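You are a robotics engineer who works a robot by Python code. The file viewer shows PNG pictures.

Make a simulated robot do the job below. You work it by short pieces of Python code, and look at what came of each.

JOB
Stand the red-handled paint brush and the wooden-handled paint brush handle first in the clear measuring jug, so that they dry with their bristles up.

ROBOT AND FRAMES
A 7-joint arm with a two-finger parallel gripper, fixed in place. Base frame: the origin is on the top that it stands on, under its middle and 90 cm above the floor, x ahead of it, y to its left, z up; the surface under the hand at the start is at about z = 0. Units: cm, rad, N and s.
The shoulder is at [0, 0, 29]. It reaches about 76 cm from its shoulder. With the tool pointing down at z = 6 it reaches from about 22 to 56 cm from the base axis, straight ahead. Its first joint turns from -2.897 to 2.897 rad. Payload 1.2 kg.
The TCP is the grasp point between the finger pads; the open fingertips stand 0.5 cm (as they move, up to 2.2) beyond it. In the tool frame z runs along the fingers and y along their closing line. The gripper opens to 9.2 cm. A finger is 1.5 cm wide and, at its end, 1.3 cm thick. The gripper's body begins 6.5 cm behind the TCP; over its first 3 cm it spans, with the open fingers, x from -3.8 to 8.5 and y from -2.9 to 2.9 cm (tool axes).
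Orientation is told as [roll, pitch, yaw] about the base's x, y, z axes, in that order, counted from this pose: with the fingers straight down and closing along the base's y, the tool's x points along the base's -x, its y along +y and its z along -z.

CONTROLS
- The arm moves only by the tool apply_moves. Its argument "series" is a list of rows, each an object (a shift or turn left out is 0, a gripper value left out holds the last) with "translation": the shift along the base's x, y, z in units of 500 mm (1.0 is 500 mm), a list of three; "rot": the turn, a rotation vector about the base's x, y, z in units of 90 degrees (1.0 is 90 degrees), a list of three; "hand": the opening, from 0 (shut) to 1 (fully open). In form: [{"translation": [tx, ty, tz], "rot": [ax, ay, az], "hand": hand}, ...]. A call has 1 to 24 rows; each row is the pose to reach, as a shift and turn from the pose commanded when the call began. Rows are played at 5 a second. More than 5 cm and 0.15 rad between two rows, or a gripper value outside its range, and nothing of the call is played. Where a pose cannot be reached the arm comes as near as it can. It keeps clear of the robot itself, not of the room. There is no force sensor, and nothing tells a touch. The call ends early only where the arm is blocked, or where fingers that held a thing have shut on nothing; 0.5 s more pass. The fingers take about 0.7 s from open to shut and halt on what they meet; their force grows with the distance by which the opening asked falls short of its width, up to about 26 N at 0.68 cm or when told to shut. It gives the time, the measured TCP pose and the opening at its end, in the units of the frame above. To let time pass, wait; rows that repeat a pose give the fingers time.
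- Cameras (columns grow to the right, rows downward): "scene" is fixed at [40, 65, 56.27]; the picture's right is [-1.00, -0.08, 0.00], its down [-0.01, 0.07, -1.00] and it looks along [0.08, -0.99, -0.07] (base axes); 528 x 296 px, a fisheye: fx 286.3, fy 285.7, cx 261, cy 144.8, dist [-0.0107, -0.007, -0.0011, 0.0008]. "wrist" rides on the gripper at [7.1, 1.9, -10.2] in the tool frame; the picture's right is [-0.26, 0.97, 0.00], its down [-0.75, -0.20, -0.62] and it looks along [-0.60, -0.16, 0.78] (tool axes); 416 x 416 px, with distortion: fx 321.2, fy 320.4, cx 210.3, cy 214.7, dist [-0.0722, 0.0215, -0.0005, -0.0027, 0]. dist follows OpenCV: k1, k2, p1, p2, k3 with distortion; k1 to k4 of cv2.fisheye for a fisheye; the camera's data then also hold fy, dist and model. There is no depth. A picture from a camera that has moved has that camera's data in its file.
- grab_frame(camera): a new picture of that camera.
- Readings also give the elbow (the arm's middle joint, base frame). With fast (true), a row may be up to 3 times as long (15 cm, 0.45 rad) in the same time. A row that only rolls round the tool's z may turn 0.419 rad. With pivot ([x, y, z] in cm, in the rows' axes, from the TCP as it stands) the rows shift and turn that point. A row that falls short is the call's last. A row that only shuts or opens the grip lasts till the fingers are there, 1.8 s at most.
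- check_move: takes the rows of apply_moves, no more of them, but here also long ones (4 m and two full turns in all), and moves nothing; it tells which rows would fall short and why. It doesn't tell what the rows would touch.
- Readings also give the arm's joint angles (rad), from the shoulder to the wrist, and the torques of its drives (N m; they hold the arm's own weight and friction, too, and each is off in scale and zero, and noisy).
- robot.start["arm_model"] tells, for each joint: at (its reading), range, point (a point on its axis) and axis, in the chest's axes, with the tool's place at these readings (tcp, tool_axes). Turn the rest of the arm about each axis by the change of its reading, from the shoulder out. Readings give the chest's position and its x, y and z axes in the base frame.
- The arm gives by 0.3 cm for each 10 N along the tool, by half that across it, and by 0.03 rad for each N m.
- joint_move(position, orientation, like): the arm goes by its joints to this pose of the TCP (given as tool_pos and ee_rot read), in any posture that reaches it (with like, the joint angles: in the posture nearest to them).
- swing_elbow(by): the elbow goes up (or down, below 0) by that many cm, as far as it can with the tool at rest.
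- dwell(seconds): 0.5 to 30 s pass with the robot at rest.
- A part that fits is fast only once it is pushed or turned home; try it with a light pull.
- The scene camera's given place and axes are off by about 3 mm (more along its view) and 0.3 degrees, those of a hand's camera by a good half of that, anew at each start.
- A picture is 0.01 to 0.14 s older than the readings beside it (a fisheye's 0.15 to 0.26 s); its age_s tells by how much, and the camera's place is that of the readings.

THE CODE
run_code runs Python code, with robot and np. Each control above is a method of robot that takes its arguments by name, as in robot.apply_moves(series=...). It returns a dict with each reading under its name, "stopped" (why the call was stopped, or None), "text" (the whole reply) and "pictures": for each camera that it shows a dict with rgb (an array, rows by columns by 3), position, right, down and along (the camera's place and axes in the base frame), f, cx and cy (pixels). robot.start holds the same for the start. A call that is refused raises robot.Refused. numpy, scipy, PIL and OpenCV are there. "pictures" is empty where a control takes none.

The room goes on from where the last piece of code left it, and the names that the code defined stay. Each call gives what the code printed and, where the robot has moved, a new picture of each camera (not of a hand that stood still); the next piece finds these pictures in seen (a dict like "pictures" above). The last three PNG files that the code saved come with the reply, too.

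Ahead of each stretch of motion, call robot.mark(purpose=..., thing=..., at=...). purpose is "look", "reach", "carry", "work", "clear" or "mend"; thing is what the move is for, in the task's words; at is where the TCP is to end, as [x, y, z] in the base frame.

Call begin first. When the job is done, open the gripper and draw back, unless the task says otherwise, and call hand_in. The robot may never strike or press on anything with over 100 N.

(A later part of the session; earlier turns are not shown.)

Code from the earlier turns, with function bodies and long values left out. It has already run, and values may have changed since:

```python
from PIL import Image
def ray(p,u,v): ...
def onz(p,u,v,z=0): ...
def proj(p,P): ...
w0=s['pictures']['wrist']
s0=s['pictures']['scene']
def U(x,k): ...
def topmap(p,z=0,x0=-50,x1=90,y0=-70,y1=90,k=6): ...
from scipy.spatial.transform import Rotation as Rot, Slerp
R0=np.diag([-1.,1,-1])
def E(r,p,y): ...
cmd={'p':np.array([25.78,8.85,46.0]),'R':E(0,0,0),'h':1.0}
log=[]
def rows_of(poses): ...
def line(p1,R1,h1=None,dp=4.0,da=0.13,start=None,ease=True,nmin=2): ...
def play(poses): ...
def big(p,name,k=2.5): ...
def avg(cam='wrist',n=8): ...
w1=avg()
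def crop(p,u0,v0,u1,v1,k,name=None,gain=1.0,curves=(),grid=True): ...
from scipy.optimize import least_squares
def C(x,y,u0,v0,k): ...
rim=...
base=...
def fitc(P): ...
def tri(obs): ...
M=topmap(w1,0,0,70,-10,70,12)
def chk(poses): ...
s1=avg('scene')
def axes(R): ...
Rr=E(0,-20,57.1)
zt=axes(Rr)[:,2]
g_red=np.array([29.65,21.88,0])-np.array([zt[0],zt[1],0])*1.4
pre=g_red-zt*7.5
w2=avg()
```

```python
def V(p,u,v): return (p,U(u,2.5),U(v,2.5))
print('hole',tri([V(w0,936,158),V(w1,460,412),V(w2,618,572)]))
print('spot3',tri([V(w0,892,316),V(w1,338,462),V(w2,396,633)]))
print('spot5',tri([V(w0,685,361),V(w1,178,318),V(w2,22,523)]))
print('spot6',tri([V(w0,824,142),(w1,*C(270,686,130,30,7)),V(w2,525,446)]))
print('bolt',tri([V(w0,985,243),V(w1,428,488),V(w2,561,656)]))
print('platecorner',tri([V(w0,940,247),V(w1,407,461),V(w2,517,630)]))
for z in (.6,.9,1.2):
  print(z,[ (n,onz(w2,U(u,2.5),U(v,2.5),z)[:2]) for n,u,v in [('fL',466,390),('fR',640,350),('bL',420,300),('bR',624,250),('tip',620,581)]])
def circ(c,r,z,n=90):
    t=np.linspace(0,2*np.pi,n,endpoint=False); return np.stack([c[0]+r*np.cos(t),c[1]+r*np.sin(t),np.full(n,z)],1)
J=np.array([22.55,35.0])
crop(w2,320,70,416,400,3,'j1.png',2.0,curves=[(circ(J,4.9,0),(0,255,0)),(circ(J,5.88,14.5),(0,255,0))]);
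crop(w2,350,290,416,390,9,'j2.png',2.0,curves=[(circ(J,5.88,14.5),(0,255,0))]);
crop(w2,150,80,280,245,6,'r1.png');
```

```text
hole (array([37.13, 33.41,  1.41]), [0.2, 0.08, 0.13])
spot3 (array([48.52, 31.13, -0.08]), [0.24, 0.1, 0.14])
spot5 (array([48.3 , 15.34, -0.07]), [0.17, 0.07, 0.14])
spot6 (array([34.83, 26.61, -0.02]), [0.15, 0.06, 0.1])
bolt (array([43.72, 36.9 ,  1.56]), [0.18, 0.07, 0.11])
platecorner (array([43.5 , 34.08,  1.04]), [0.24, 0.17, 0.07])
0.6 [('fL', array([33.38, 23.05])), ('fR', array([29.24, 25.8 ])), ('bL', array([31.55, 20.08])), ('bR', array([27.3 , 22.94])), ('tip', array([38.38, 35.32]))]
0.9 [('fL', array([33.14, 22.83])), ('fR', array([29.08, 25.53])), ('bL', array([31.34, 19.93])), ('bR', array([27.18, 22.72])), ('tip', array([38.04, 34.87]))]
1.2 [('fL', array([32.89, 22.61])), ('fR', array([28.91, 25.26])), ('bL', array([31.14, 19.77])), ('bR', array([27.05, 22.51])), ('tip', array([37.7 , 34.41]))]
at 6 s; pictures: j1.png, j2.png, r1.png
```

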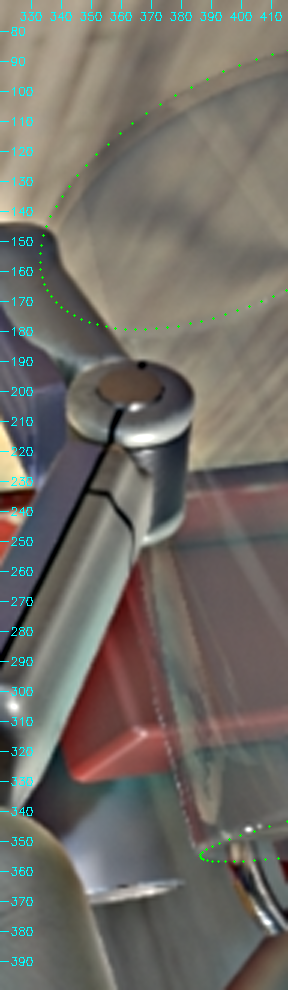

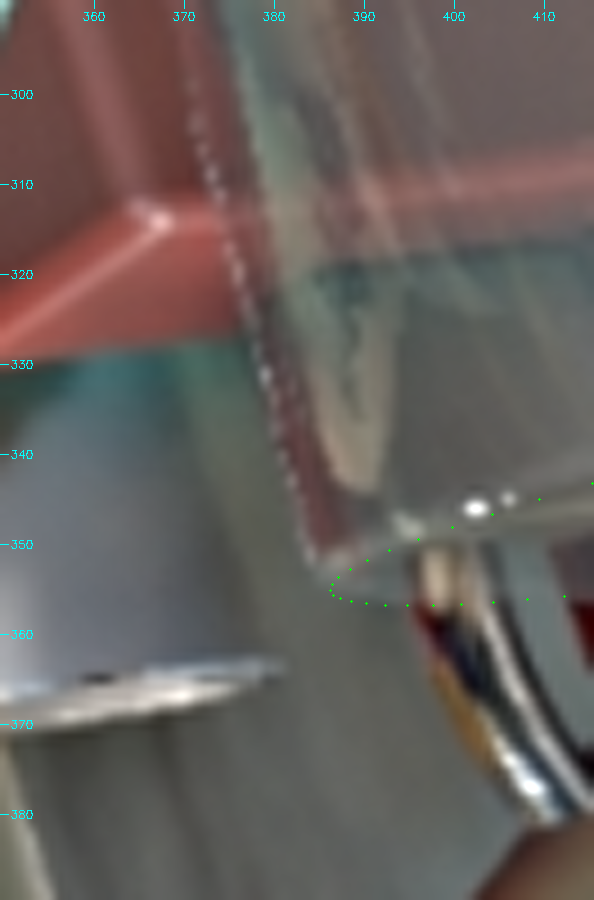

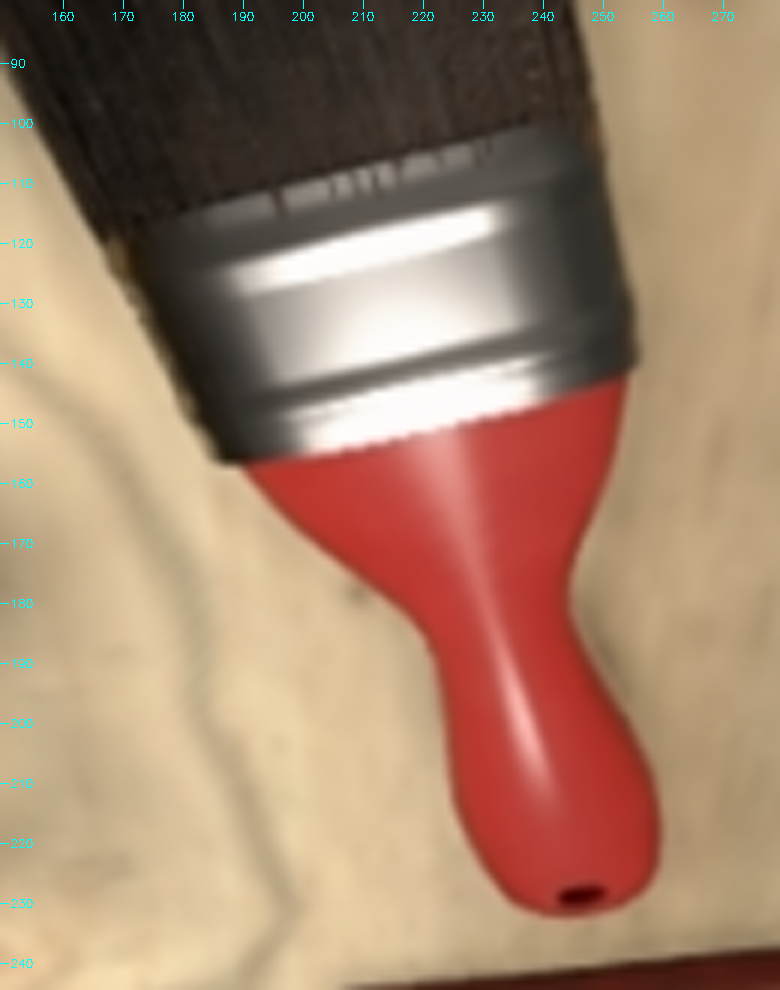

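```python
def toolcam(p,r):
    A=axes(Rot.from_euler('xyz',r['ee_rot'])); q=dict(p)
    q['position']=A.T@(p['position']-np.array(r['tool_pos']))
    for k in('right','down','along'): q[k]=A.T@p[k]
    return q
def onplane(p,u,v,P0,n):
    o,d=ray(p,u,v); n=np.array(n,float); return o+d*((np.array(P0)-o)@n)/(d@n)
t2=toolcam(w2,log[-1]); t1=toolcam(w1,log[0]); print(t2['position'],t1['position'])
for u,v in [(310,479),(347,540)]: print('L7.5',onplane(t2,U(u,2.5),U(v,2.5),[0,-3.74,0],[0,1,0]))
for u,v in [(756,378),(763,447)]: print('R7.5',onplane(t2,U(u,2.5),U(v,2.5),[0,3.74,0],[0,1,0]))
for u,v in [(254,516),(295,576)]: print('L9.2',onplane(t1,U(u,2.5),U(v,2.5),[0,-4.59,0],[0,1,0]))
print(onplane(t2,U(328.5,2.5),U(509.5,2.5),[0,0,0],[1,0,0]),onplane(t2,U(759.5,2.5),U(412.5,2.5),[0,0,0],[1,0,0]))
print(onplane(t1,U(274.5,2.5),U(546,2.5),[0,0,0],[1,0,0]),onplane(t1,U(826,2.5),U(424,2.5),[0,0,0],[1,0,0]))
```

```text
[  7.19   2.02 -10.17] [  7.17   2.05 -10.4 ]
L7.5 [ 0.48 -3.74  1.4 ]
L7.5 [-1.1  -3.74  1.57]
R7.5 [ 1.34  3.74 -0.13]
R7.5 [ 0.16  3.74 -0.11]
L9.2 [ 0.43 -4.59  0.49]
L9.2 [-1.12 -4.59  0.64]
[ 0.   -3.52  1.04] [0.   3.94 1.07]
[ 0.   -4.31  0.09] [0.   4.85 0.14]
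at 6 s; pictures: none, as the robot has not moved
```

```python
g_red=np.array([29.88,22.2,0.85])-zt*1.49; print(g_red)
robot.mark(purpose='reach',thing='red-handled paint brush',at=g_red.tolist())
P=line(g_red,Rr,0.72,dp=2.0)
P+=[(g_red,Rr,0.0)]
r=play(P); r_grasp=r
w3=avg(); big(w3,'w3.png')
```

```text
[29.6  21.77  2.25]
time: 8.3
tool_pos: [29.57, 21.89, 2.18]
ee_rot: [-0.001, -0.347, 0.997]
opening: 5.11
joint angles: [-0.677, 0.826, -0.19, 2.161, -0.284, -0.154, -0.426]
joint torques: [-0.04, -5.03, -0.72, -1.25, -0.17, -0.07, 0.06]
elbow: [18.54, 14.13, 46.59]
joints allow a turn about the tool's z of: [3.491, -2.618]
chest position: [0.07, -0.0, 29.07]
chest axes: [[1.0, 0.0, 0.0], [0.0, 1.0, 0.0], [0.0, 0.0, 1.0]]
cmd [29.6  21.77  2.25] [-0.   -0.35  1.  ]
frame diff 3.0007030479536487 [22.31 14.21  9.41] [22.31 14.21  9.41]
at 8 s; pictures: scene, wrist, w3.png
```

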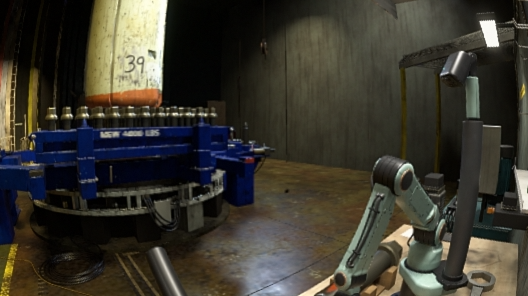

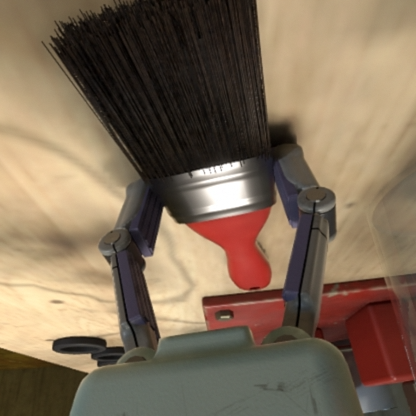

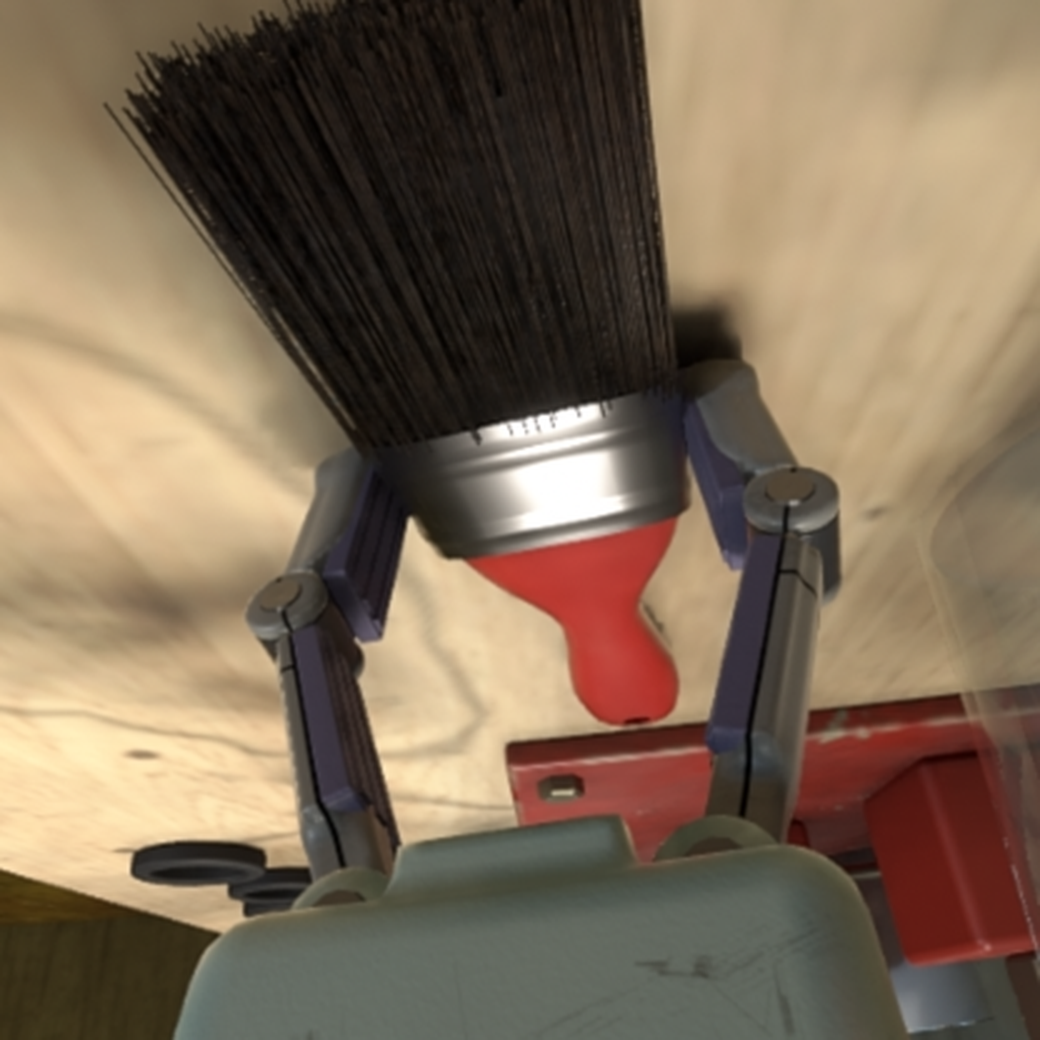

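```python
from scipy.interpolate import PchipInterpolator
for z in (.85,1.4): print('hole now',z,onz(w3,U(637,2.5),U(720,2.5),z))
A=axes(Rr); tip_red=A.T@(np.array([37.96,34.75,0.8])-g_red); top_red=A.T@(np.array([25.85,16.0,0.85])-g_red); print(tip_red,top_red)
def curve(ts,ps,tr,fr,Ra,Rb,hs,dp=4.0,da=0.135,ramp=2.5):
    """smooth path through points; rows evenly timed with soft start and end"""
    fp=PchipInterpolator(ts,np.array(ps,float)); ff=PchipInterpolator(tr,fr); sl=Slerp([0,1],Rot.concatenate([Ra,Rb]))
    T=np.linspace(0,1,601); P=fp(T); F=np.clip(ff(T),0,1); ang=(Rb*Ra.inv()).magnitude()
    c=np.maximum(np.linalg.norm(np.diff(P,axis=0),axis=1)/dp,np.abs(np.diff(F))*ang/da); S=np.r_[0,np.cumsum(c+1e-9)]
    n=int(np.ceil(S[-1]))
    while True:
        i=np.arange(n); w=np.minimum(1,np.minimum((i+1)/ramp,(n-i)/ramp))
        if w.sum()>=S[-1]: break
        n+=1
    tt=np.interp(np.cumsum(w)/w.sum()*S[-1],S,T)
    return [(fp(t),sl(float(np.clip(ff(t),0,1))),float(np.interp(t,*hs))) for t in tt]
YP=-41; u_far=np.array([np.cos(np.radians(YP+180)),np.sin(np.radians(YP+180)),0]); J3=np.array([22.6,35.0,0])
Rp=E(0,90-20-3,YP)
over=J3+u_far*0.8+[0,0,17.0]-axes(Rp)@tip_red; print(over)
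P=curve([0,.2,.5,.8,1],[g_red,g_red+[0,0,8],[29.5,23,22],[26.8,29,32.5],over],[0,.06,.85,1],[0,0,.96,1],Rr,Rp,([0,1],[0,0]))
for p,R,h in P:
    A=axes(R); t=p+A@tip_red; print(p,'tip',t,'dJ %.1f'%np.hypot(*(t-J3)[:2]),'wrist',p-19.6*A[:,2])
print(len(P),chk(P))
```

```text
hole now 0.85 [38.14 34.98  0.85]
hole now 1.4 [37.12 33.64  1.4 ]
[-14.01   0.03   6.64] [ 6.95  0.02 -1.04]
[22.46 35.08 32.49]
[29.6  21.77  3.8 ] tip [37.96 34.75  2.35] dJ 15.4 wrist [25.96 16.14 22.22]
[29.6  21.77  6.9 ] tip [38.14 34.61  5.24] dJ 15.5 wrist [26.25 16.25 25.4 ]
[29.6  21.77 10.18] tip [38.9  33.88  7.49] dJ 16.3 wrist [27.64 16.72 29.01]
[29.6  21.82 12.38] tip [39.52 33.1   8.55] dJ 17.0 wrist [29.16 17.14 31.41]
[29.59 21.94 14.21] tip [39.94 32.33  9.19] dJ 17.5 wrist [30.71 17.5  33.27]
[29.58 22.09 15.84] tip [40.17 31.55  9.62] dJ 17.9 wrist [32.27 17.77 34.77]
[29.57 22.27 17.35] tip [40.2  30.76  9.93] dJ 18.1 wrist [33.8  17.93 35.99]
[29.55 22.46 18.78] tip [40.02 29.99 10.17] dJ 18.1 wrist [35.3  17.98 36.97]
[29.53 22.68 20.15] tip [39.64 29.23 10.39] dJ 18.0 wrist [36.72 17.93 37.75]
[29.51 22.9  21.47] tip [39.07 28.51 10.63] dJ 17.7 wrist [38.04 17.76 38.35]
[29.47 23.17 22.82] tip [38.3  27.86 10.97] dJ 17.2 wrist [39.23 17.52 38.85]
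[29.34 23.6  24.36] tip [37.27 27.43 11.61] dJ 16.5 wrist [40.19 17.33 39.43]
[29.11 24.2  26.07] tip [35.99 27.24 12.51] dJ 15.5 wrist [40.89 17.22 40.09]
[28.78 24.96 27.87] tip [34.47 27.29 13.64] dJ 14.2 wrist [41.33 17.18 40.77]
[28.35 25.91 29.68] tip [32.74 27.62 14.91] dJ 12.5 wrist [41.47 17.26 41.39]
[27.78 27.09 31.34] tip [30.77 28.28 16.17] dJ 10.6 wrist [41.29 17.51 41.83]
[26.99 28.63 32.45] tip [28.51 29.42 17.04] dJ 8.1 wrist [40.68 18.09 41.71]
[25.27 31.38 32.5 ] tip [25.48 31.92 17.01] dJ 4.2 wrist [38.95 19.98 40.69]
[23.41 33.86 32.49] tip [23.09 34.32 17.  ] dJ 0.8 wrist [37.04 22.11 40.27]
[22.46 35.08 32.49] tip [22.   35.52 17.  ] dJ 0.8 wrist [36.07 23.24 40.15]
20 every row is in reach
at 8 s; pictures: scene, wrist
```

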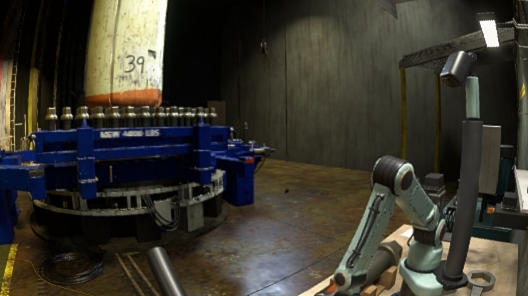

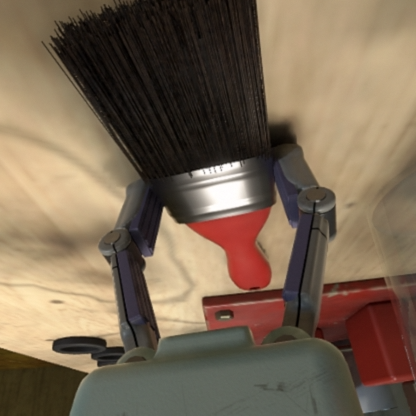

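```python
robot.mark(purpose='carry',thing='red-handled paint brush',at=[21.1,36.3,15.9])
r=play(P); r_over=r
w4=avg(); big(w4,'w4.png'); s4=avg('scene',3)
A=axes(cmd['R'])
crop(w4,0,0,416,416,2.5,'w4.png',curves=[(circ(J,4.9,0),(0,255,0)),(circ(J,5.9,14.3),(0,255,0)),([cmd['p']+A@tip_red],(255,255,0))],grid=False);
crop(s4,240,130,528,296,4,'s4.png',curves=[([cmd['p']+A@top_red],(255,255,0))],grid=False);
```

```text
time: 12.9
tool_pos: [22.42, 35.04, 32.68]
ee_rot: [0.007, 1.169, -0.706]
opening: 5.11
joint angles: [0.14, 1.016, 1.208, 1.511, -0.567, 1.091, 2.051]
joint torques: [-0.25, -5.41, 4.89, -1.74, -0.52, -0.41, 0.02]
elbow: [25.47, -0.69, 43.42]
joints allow a turn about the tool's z of: [2.094, -5.411]
chest position: [0.07, -0.0, 29.07]
chest axes: [[1.0, 0.0, 0.0], [0.0, 1.0, 0.0], [0.0, 0.0, 1.0]]
cmd [22.46 35.08 32.49] [ 0.    1.17 -0.72]
frame diff 0.8335086137820513 [28.49 32.12 43.18] [28.49 32.12 43.18]
frame diff 0.7930146055146056 [40.   65.   56.27] [40.   65.   56.27]
at 13 s; pictures: scene, wrist, w4.png, s4.png
```

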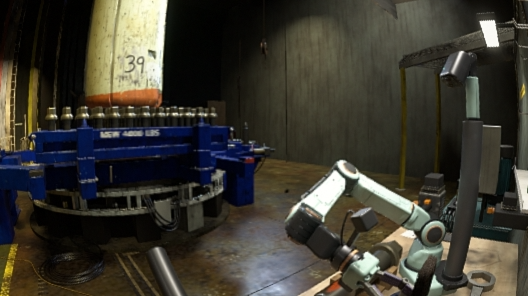

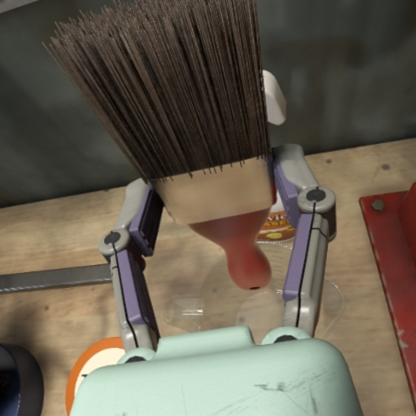

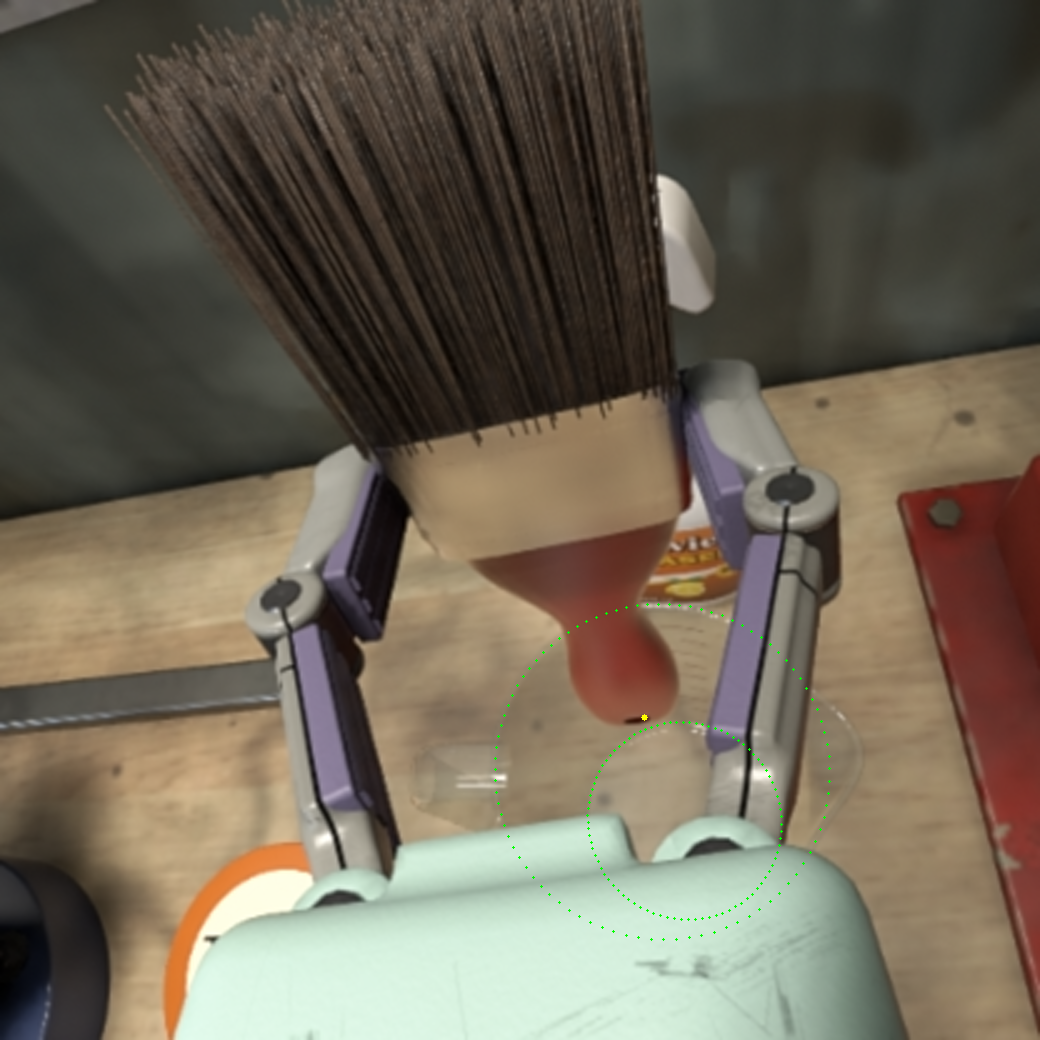

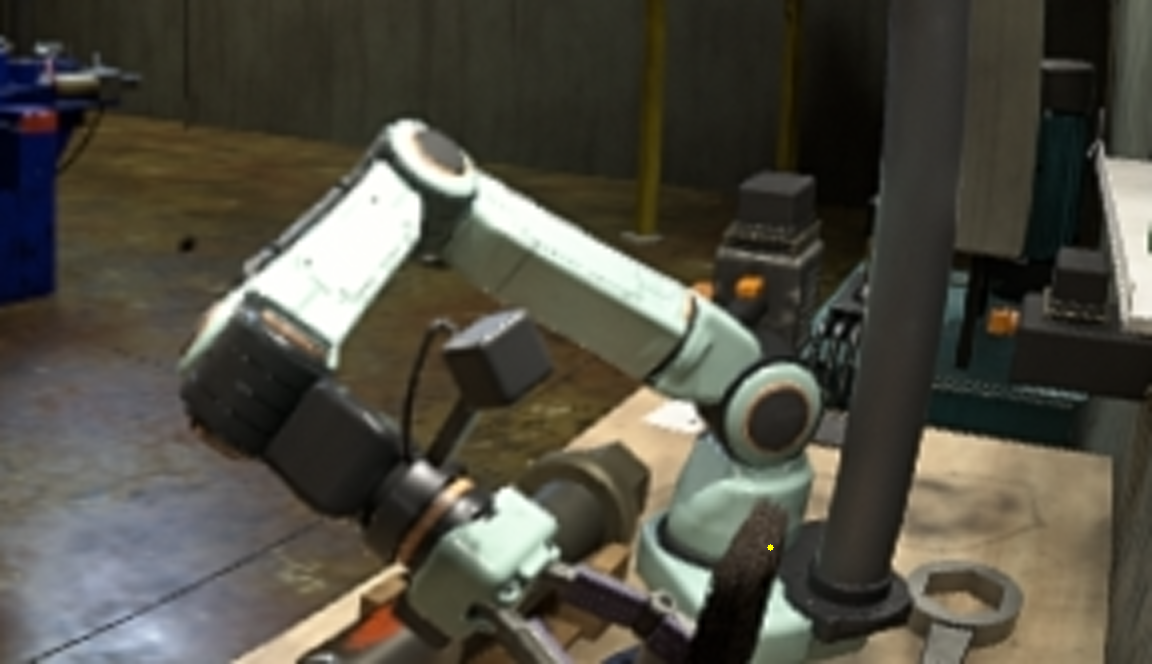

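```python
Rp2=E(0,90-20-6.5,YP)
put=J3+u_far*1.3+[0,0,0.4]-axes(Rp2)@tip_red; print(put)
robot.mark(purpose='carry',thing='red-handled paint brush',at=put.tolist())
def ease_to(p1,R1,fr,h=None):
    sl=Slerp([0,1],Rot.concatenate([cmd['R'],R1])); h=cmd['h'] if h is None else h
    return [(cmd['p']+(np.array(p1)-cmd['p'])*t,sl(t),cmd['h']+(h-cmd['h'])*t) for t in fr]
P=ease_to(put,Rp2,[.08,.22,.38,.54,.69,.81,.9,.96,.99,1]); c=chk(P); print(c)
if 'every row' in c:
    r=play(P)
    w5=avg(); A=axes(cmd['R'])
    crop(w5,0,0,416,416,2.5,'w5.png',curves=[(circ(J,4.9,0),(0,255,0)),(circ(J,5.9,14.3),(0,255,0)),([cmd['p']+A@tip_red],(255,255,0))],grid=False)
    print('tip',np.array(r['tool_pos'])+axes(Rot.from_euler('xyz',r['ee_rot']))@tip_red)
```

```text
[21.37 36.03 15.9 ]
every row is in reach
time: 15.2
tool_pos: [21.46, 36.12, 16.01]
ee_rot: [-0.001, 1.113, -0.716]
opening: 5.11
joint angles: [-0.035, 1.162, 0.826, 1.613, -0.487, 0.857, 1.634]
joint torques: [-0.39, -5.34, 4.54, -1.59, -0.7, -0.07, 0.04]
elbow: [27.27, 3.28, 38.77]
joints allow a turn about the tool's z of: [2.269, -5.061]
chest position: [0.07, -0.0, 29.07]
chest axes: [[1.0, 0.0, 0.0], [0.0, 1.0, 0.0], [0.0, 0.0, 1.0]]
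cmd [21.37 36.03 15.9 ] [ 0.    1.11 -0.72]
frame diff 4.316562268860947 [27.05 33.55 26.84] [27.05 33.55 26.84]
tip [21.65 35.99  0.51]
at 15 s; pictures: scene, wrist, w5.png
```

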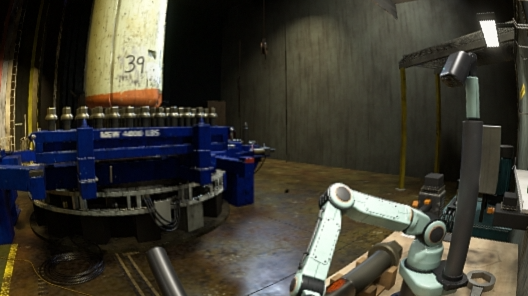

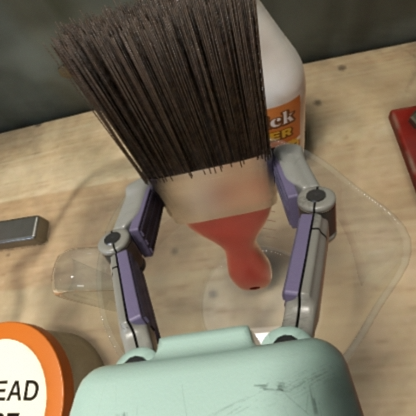

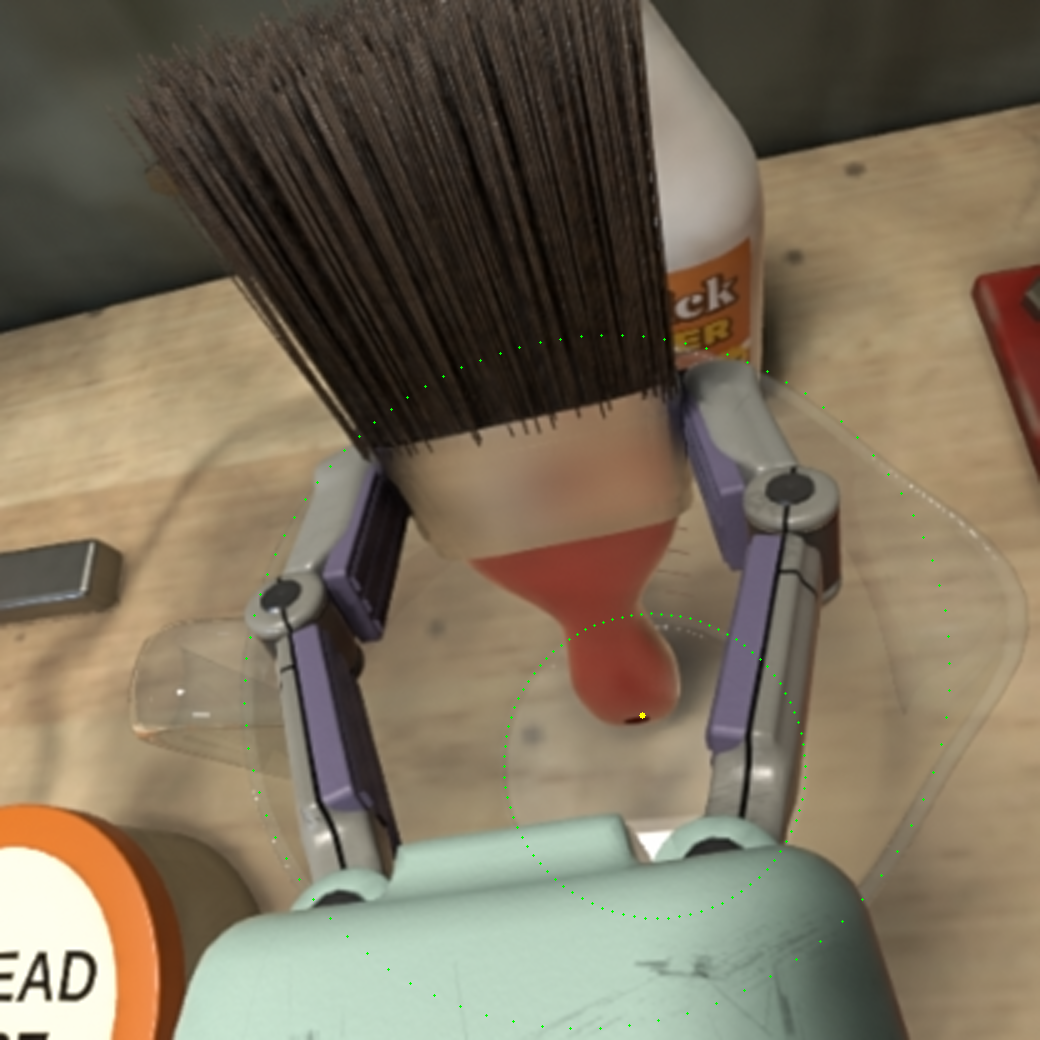

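```python
back=put-u_far*7+[0,0,5.5]
robot.mark(purpose='clear',thing='red-handled paint brush',at=back.tolist())
P=[(put,Rp2,0.60),(put,Rp2,0.69)]+line(back,Rp2,0.76,dp=2.6,start=(put,Rp2,0.69))
r=play(P)
w6=avg()
crop(w6,0,0,416,416,2.5,'w6.png',curves=[(circ(J,4.9,0),(0,255,0)),(circ(J,5.9,14.3),(0,255,0))],grid=False);
```

```text
time: 17.6
tool_pos: [26.58, 31.46, 21.41]
ee_rot: [0.003, 1.109, -0.713]
opening: 6.92
joint angles: [0.129, 1.126, 0.934, 1.501, -0.543, 1.107, 1.745]
joint torques: [0.29, -5.35, 4.8, -1.78, -0.6, -0.03, 0.1]
elbow: [27.02, -1.14, 39.69]
joints allow a turn about the tool's z of: [2.443, -5.236]
chest position: [0.07, -0.0, 29.07]
chest axes: [[1.0, 0.0, 0.0], [0.0, 1.0, 0.0], [0.0, 0.0, 1.0]]
cmd [26.65 31.44 21.4 ] [ 0.    1.11 -0.72]
frame diff 9.468746147682445 [32.24 29.05 32.23] [32.24 29.05 32.23]
at 18 s; pictures: scene, wrist, w6.png
```

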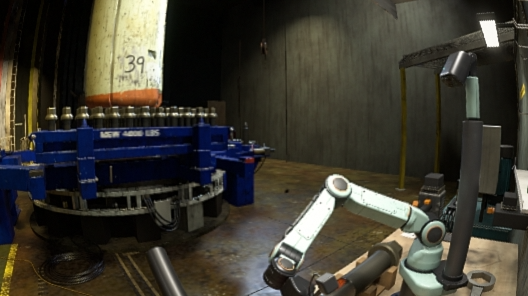

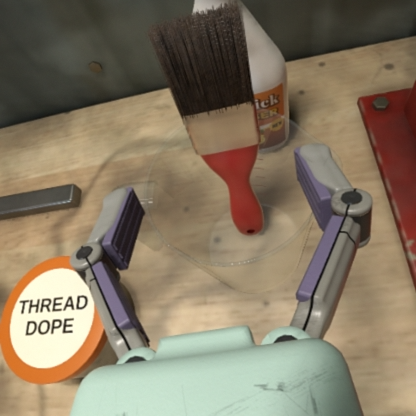

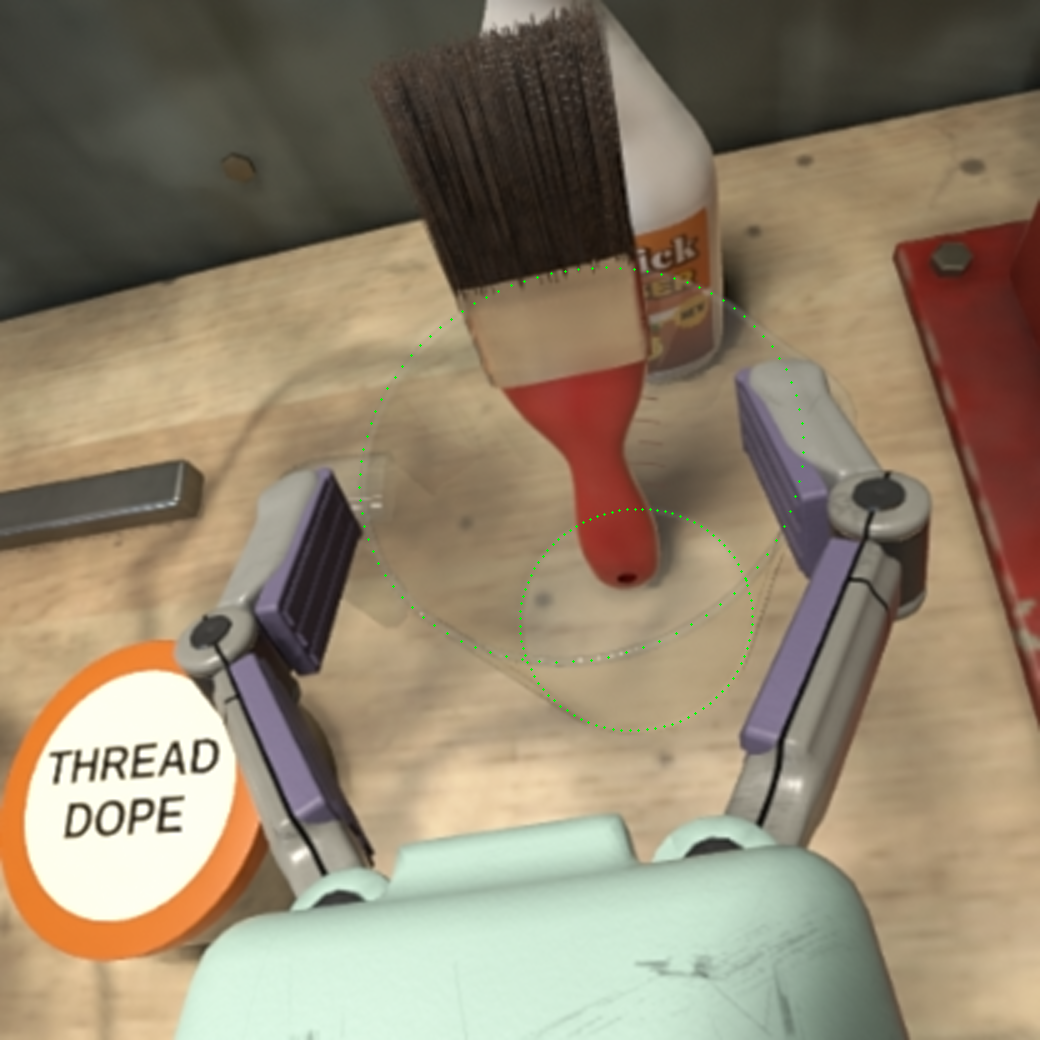

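```python
Rw=E(0,-15,21.5); zw=axes(Rw)[:,2]
g_w=np.array([41.3,4.45,0.8])-zw*1.49
pre=g_w+[0,0,6.5]
P=curve([0,.4,.8,1],[cmd['p'],[33.5,19,18.5],[40,6.8,12.5],pre],[0,.95,1],[0,1,1],cmd['R'],Rw,([0,1],[.76,.76]))
for p,R,h in P:
    A=axes(R); print(p,'cam',p+A@[7.8,2.1,-10.9],'wrist',p-19.6*A[:,2])
c=chk(P+[(g_w,Rw,.76)]); print(c)
if 'every row' in c:
    robot.mark(purpose='reach',thing='wooden-handled paint brush',at=g_w.tolist())
    r=play(P); w7=avg(); big(w7,'w7.png')
```

```text
[26.91 30.97 21.35] cam [32.58 28.69 33.46] wrist [40.07 19.89 30.74]
[27.44 30.02 21.22] cam [32.17 28.2  33.81] wrist [40.33 19.8  31.89]
[28.13 28.78 21.03] cam [31.59 27.49 34.08] wrist [40.46 19.65 33.22]
[28.85 27.49 20.78] cam [30.96 26.63 34.16] wrist [40.39 19.42 34.41]
[29.59 26.15 20.5 ] cam [30.31 25.63 34.03] wrist [40.13 19.1  35.45]
[30.37 24.73 20.16] cam [29.67 24.46 33.7 ] wrist [39.7  18.65 36.29]
[31.2  23.23 19.76] cam [29.07 23.11 33.16] wrist [39.13 18.05 36.92]
[32.08 21.62 19.3 ] cam [28.54 21.55 32.4 ] wrist [38.45 17.26 37.32]
[33.02 19.88 18.78] cam [28.11 19.76 31.42] wrist [37.71 16.24 37.46]
[34.08 17.94 18.15] cam [27.86 17.66 30.2 ] wrist [36.97 14.91 37.3 ]
[35.4  15.55 17.28] cam [27.95 15.01 28.61] wrist [36.42 13.01 36.69]
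[36.99 12.66 16.06] cam [28.43 11.77 26.55] wrist [36.1  10.48 35.52]
[38.64  9.6  14.51] cam [29.18  8.32 24.15] wrist [36.01  7.63 33.83]
[40.03  6.74 12.44] cam [29.88  5.08 21.3 ] wrist [35.93  4.86 31.51]
[40.76  4.93 10.11] cam [30.36  3.09 18.63] wrist [36.05  3.07 29.05]
[40.94  4.31  8.74] cam [30.54  2.47 17.25] wrist [36.22  2.45 27.67]
every row is in reach
time: 21.5
tool_pos: [40.95, 4.39, 8.55]
ee_rot: [-0.001, -0.262, 0.376]
opening: 6.92
joint angles: [-0.284, 0.703, -0.328, 1.957, -0.298, 0.241, -0.206]
joint torques: [-0.47, -5.68, -1.17, -1.87, 0.02, -0.2, 0.04]
elbow: [20.42, 4.85, 49.23]
joints allow a turn about the tool's z of: [3.316, -2.967]
chest position: [0.07, -0.0, 29.07]
chest axes: [[1.0, 0.0, 0.0], [0.0, 1.0, 0.0], [0.0, 0.0, 1.0]]
cmd [40.94  4.31  8.74] [ 0.   -0.26  0.38]
frame diff 11.790599574704142 [31.02  2.63 16.58] [31.02  2.63 16.58]
at 21 s; pictures: scene, wrist, w7.png
```

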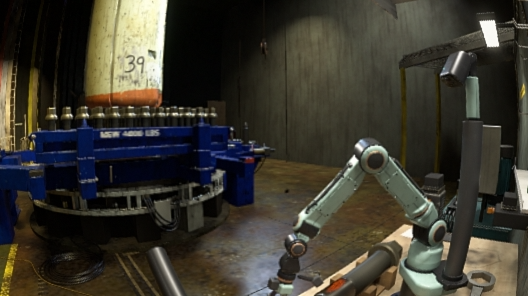

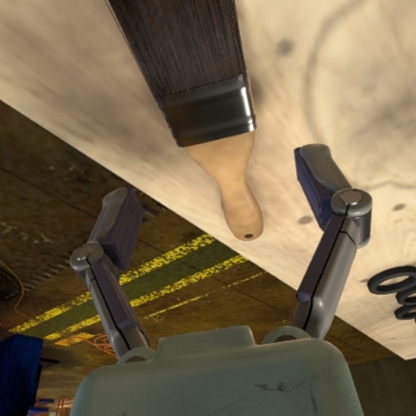

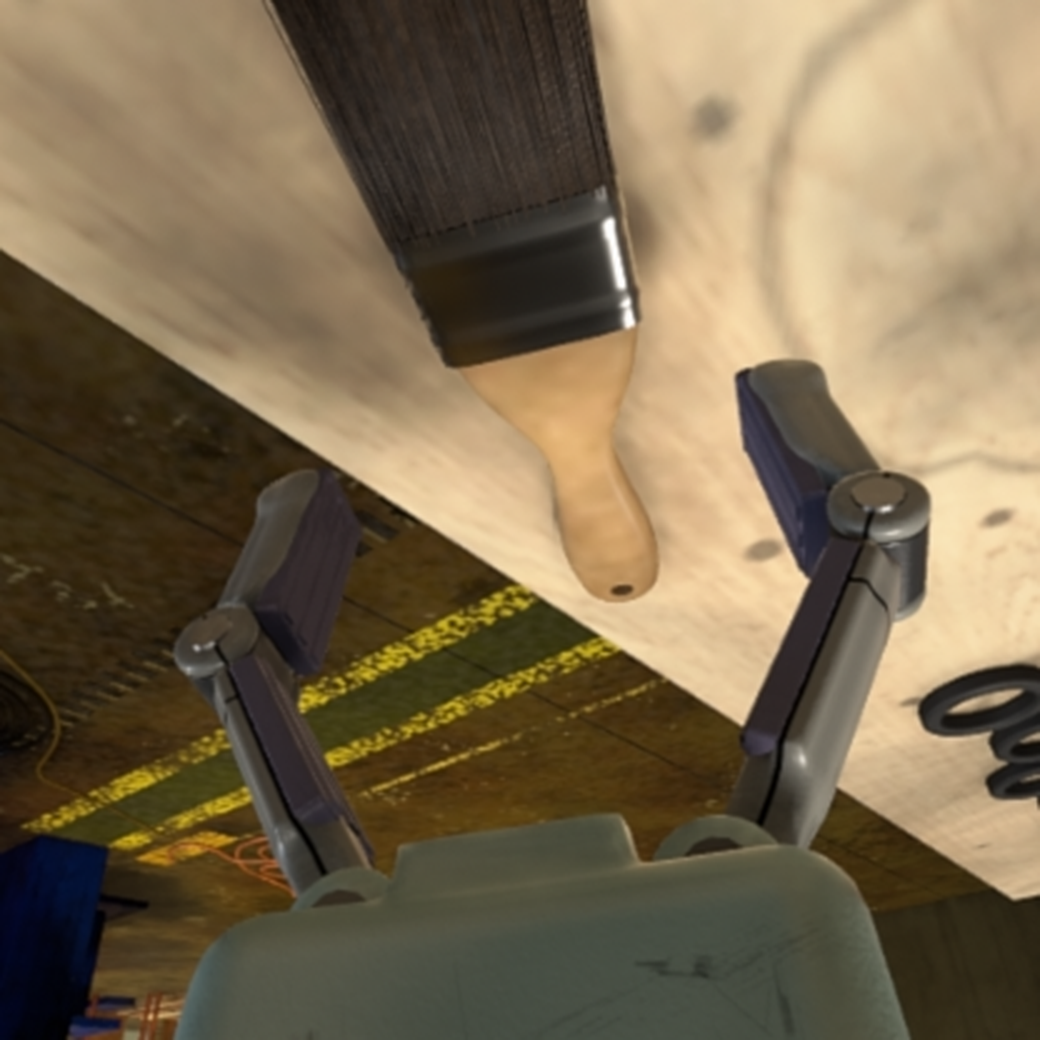

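```python
print('hole',tri([V(w0,629,450),V(w1,58,321),V(w7,622,590)]))
print('spot',tri([V(w0,693,420),V(w1,134,360),V(w7,763,550)]))
print('spot2',tri([V(w0,568,260),V(w1,184,147),V(w7,713,116)]))
for z in (.6,.9,1.2):
  print(z,[ (n,onz(w7,U(u,2.5),U(v,2.5),z)[:2]) for n,u,v in [('fL',445,365),('fR',639,320),('bL',392,250),('bR',614,188),('tip',624,602)]])
for z in (7.5,): print('bolt end',[onz(w0,U(u,2.5),U(v,2.5),z) for u,v in [(420,125),(375,228)]], onz(w0,U(404,2.5),U(178,2.5),10.8))
s7=avg('scene',4); A=axes(cmd['R'])
crop(s7,270,225,410,296,8,'s7.png',curves=[([cmd['p']+A@[7.1,1.9,-10.2]],(255,255,0))]);
```

```text
hole (array([54.18,  9.75,  1.35]), [0.25, 0.12, 0.12])
spot (array([53.56, 15.18, -0.02]), [0.19, 0.06, 0.14])
spot2 (array([38.2 ,  8.47,  0.21]), [0.17, 0.1, 0.11])
0.6 [('fL', array([44.82,  3.27])), ('fR', array([43.06,  7.99])), ('bL', array([41.53,  1.95])), ('bR', array([39.65,  6.65])), ('tip', array([56.05, 10.46]))]
0.9 [('fL', array([44.56,  3.25])), ('fR', array([42.83,  7.89])), ('bL', array([41.34,  1.97])), ('bR', array([39.49,  6.58])), ('tip', array([55.58, 10.31]))]
1.2 [('fL', array([44.3 ,  3.24])), ('fR', array([42.61,  7.79])), ('bL', array([41.14,  1.98])), ('bR', array([39.33,  6.5 ])), ('tip', array([55.11, 10.17]))]
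bolt end [array([26.09,  2.48,  7.5 ]), array([30.8 , -2.06,  7.5 ])] [27.87  1.3  10.8 ]
frame diff 0.7937077702702703 [40.   65.   56.27] [40.   65.   56.27]
at 21 s; pictures: s7.png
```

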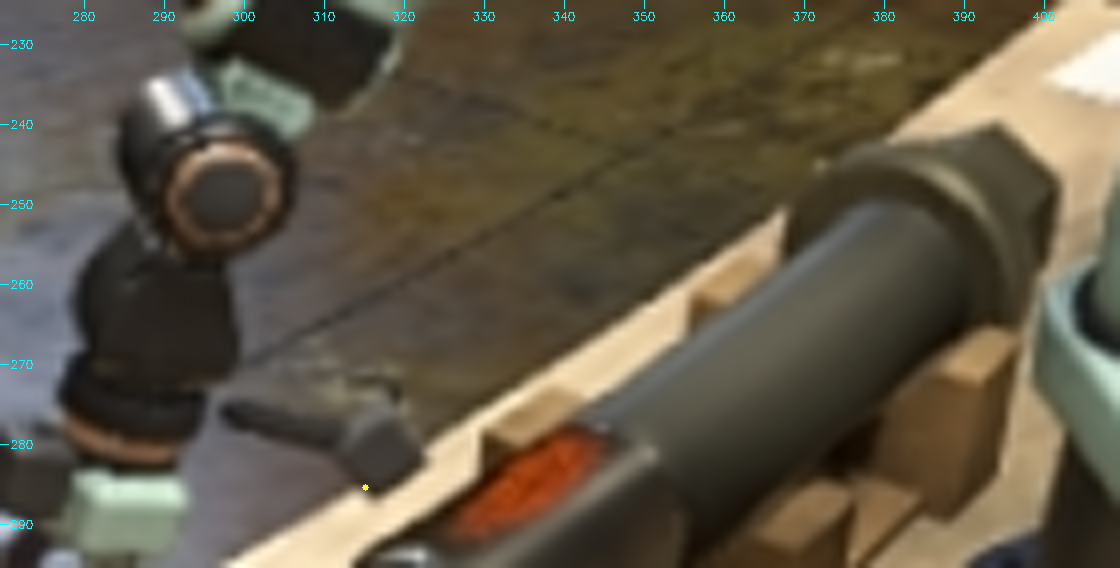

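```python
Rw=E(0,-14,21.5); zw=axes(Rw)[:,2]
g_w=np.array([41.5,4.63,0.85])-zw*1.55; print(g_w,'cam',g_w+axes(Rw)@[7.8,2.1,-10.9])
robot.mark(purpose='reach',thing='wooden-handled paint brush',at=g_w.tolist())
P=line(g_w,Rw,0.72,dp=2.0)+[(g_w,Rw,0.0)]
r=play(P)
w8=avg(); big(w8,'w8.png')
```

```text
[41.15  4.49  2.35] cam [30.89  2.71 11.04]
time: 23.6
tool_pos: [41.18, 4.7, 2.37]
ee_rot: [0.004, -0.244, 0.375]
opening: 5.12
joint angles: [-0.264, 0.895, -0.288, 1.887, -0.293, 0.131, -0.194]
joint torques: [0.0, -5.55, -1.3, -1.96, -0.06, -0.14, 0.06]
elbow: [23.92, 5.39, 44.97]
joints allow a turn about the tool's z of: [3.491, -3.142]
chest position: [0.07, -0.0, 29.07]
chest axes: [[1.0, 0.0, 0.0], [0.0, 1.0, 0.0], [0.0, 0.0, 1.0]]
cmd [41.15  4.49  2.35] [ 0.   -0.24  0.38]
frame diff 4.866784932815582 [31.81  2.94 10.49] [31.81  2.94 10.49]
at 24 s; pictures: scene, wrist, w8.png
```

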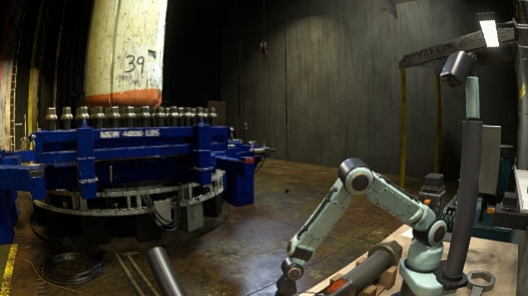

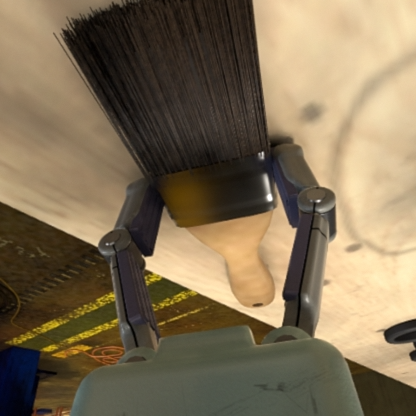

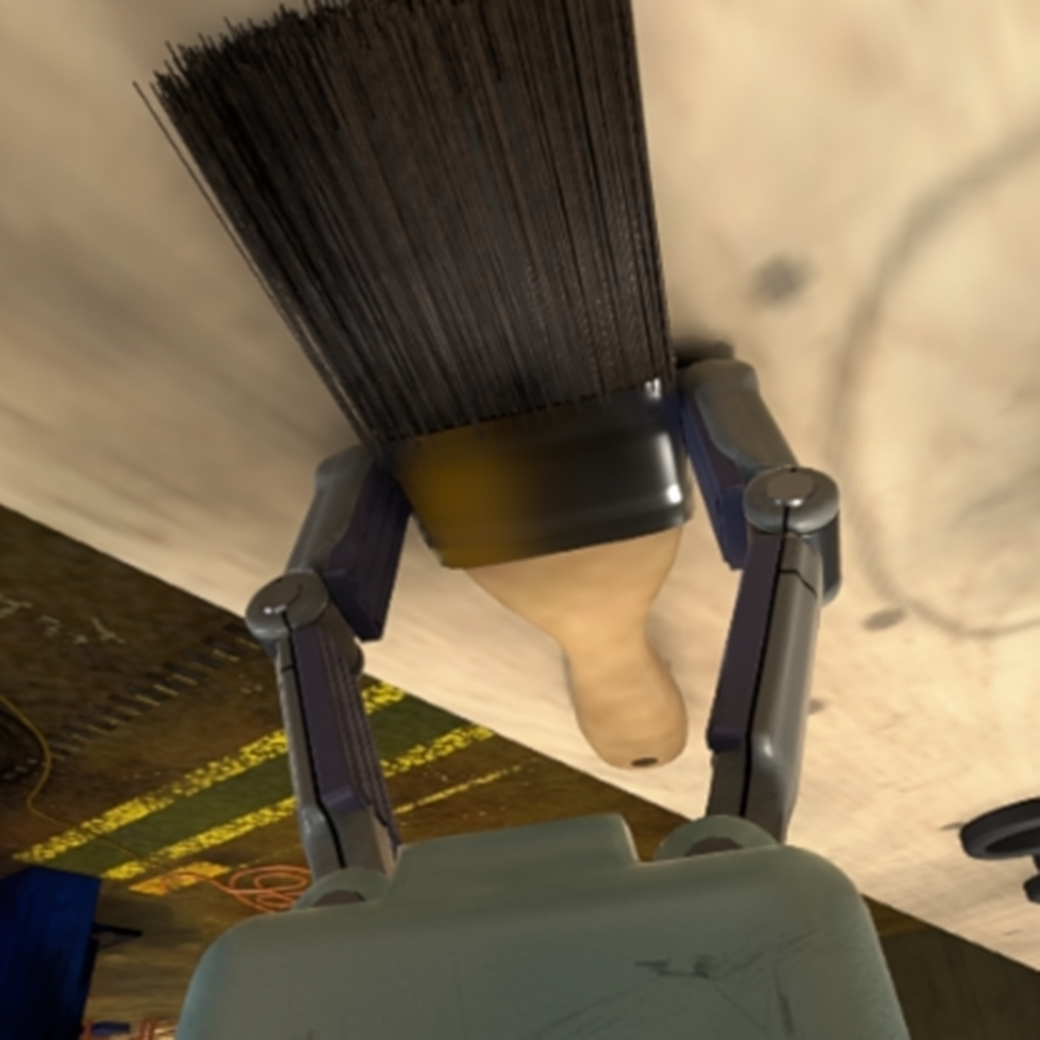

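```python
print('hole now',onz(w8,U(644,2.5),U(762,2.5),1.35),'tip',onz(w8,U(645,2.5),U(768,2.5),.9))
A=axes(Rw); tip_w=A.T@(np.array([55.5,10.2,0.8])-g_w); print(tip_w)
Rq=E(0,90-14,YP)
over=J3-u_far*2.0+[0,0,17.0]-axes(Rq)@tip_w
Rq2=E(0,90-14+4.5,YP); put2=J3-u_far*1.7+[0,0,0.4]-axes(Rq2)@tip_w; print(over,put2)
P=curve([0,.2,.5,.8,1],[g_w,g_w+[0.3,0.4,8],[38,12.5,23],[30.5,25,32.3],over],[0,.08,.88,1],[0,0,.96,1],Rw,Rq,([0,1],[0,0]))
ok=True
for p,R,h in P:
    A=axes(R); t=p+A@tip_w; d=np.hypot(*(t-J3)[:2]); wr=p-19.6*A[:,2]; dl=np.linalg.norm(wr-[56.5,32.7,39.2])
    print(p,'tip',t,'dJ %.1f'%d,'lever %.1f'%dl); ok&=(d>9.5 or t[2]>16.3) and dl>15 and t[2]>1.5
c=chk(P+[(put2,Rq2,0)]); print(len(P),c,ok)
if ok and 'every row' in c:
    robot.mark(purpose='carry',thing='wooden-handled paint brush',at=put2.tolist())
    r=play(P); w9=avg(); A=axes(cmd['R'])
    crop(w9,0,0,416,416,2.5,'w9.png',curves=[(circ(J,4.9,0),(0,255,0)),(circ(J,5.9,14.3),(0,255,0)),([cmd['p']+A@tip_w],(255,255,0))],grid=False)
```

```text
hole now [54.42  9.83  1.35] tip [56.04 10.32  0.9 ]
[-14.61   0.05   5.24]
[25.25 32.63 32.44] [25.93 32.03 15.67]
[41.3   4.51  3.9 ] tip [55.64 10.22  2.35] dJ 41.3 lever 39.3
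[41.43  4.64  7.01] tip [55.79 10.29  5.34] dJ 41.4 lever 37.9
[41.44  4.95 10.83] tip [55.85  9.95  7.95] dJ 41.6 lever 35.7
[41.1   5.88 13.76] tip [55.36 10.08  9.32] dJ 41.2 lever 33.6
[40.52  7.19 16.17] tip [54.42 10.64 10.18] dJ 40.1 lever 31.8
[39.86  8.63 18.28] tip [53.17 11.39 10.79] dJ 38.6 lever 30.2
[39.17 10.1  20.18] tip [51.68 12.24 11.25] dJ 36.9 lever 28.9
[38.48 11.53 21.89] tip [50.   13.14 11.62] dJ 35.1 lever 27.8
[37.8  12.9  23.45] tip [48.15 14.05 11.94] dJ 33.0 lever 27.0
[36.98 14.42 25.1 ] tip [46.   15.22 12.5 ] dJ 30.6 lever 26.2
[35.98 16.16 26.87] tip [43.54 16.72 13.33] dJ 27.8 lever 25.4
[34.82 18.11 28.66] tip [40.81 18.54 14.35] dJ 24.5 lever 24.5
[33.49 20.29 30.35] tip [37.81 20.69 15.45] dJ 20.9 lever 23.7
[31.95 22.73 31.74] tip [34.57 23.22 16.45] dJ 16.8 lever 22.8
[30.12 25.58 32.32] tip [31.   26.28 16.84] dJ 12.1 lever 22.0
[27.95 28.82 32.4 ] tip [27.59 29.72 16.91] dJ 7.3 lever 21.3
[26.16 31.37 32.44] tip [25.23 32.38 16.98] dJ 3.7 lever 21.1
[25.25 32.63 32.44] tip [24.11 33.69 17.  ] dJ 2.0 lever 21.1
18 every row is in reach True
STOPPED stopped in row 8: the held thing left the tool; the commanded pose is now the measured one
time: 25.7
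tool_pos: [38.74, 11.01, 20.99]
ee_rot: [0.229, 0.339, 0.05]
opening: 0.01
joint angles: [0.045, 0.731, 0.227, 1.358, -0.517, 1.347, 0.627]
joint torques: [0.31, -5.69, 1.23, -2.92, -0.13, 0.18, 0.1]
elbow: [21.43, -0.16, 48.56]
joints allow a turn about the tool's z of: [3.84, -4.363]
chest position: [0.07, -0.0, 29.07]
chest axes: [[1.0, 0.0, 0.0], [0.0, 1.0, 0.0], [0.0, 0.0, 1.0]]
stopped in row 8: the held thing left the tool; the commanded pose is now the measured one
cmd [25.25 32.63 32.44] [ 0.    1.33 -0.72]
frame diff 5.245991663584813 [35.32 10.38 33.16] [35.32 10.38 33.16]
at 26 s; pictures: scene, wrist, w9.png
```

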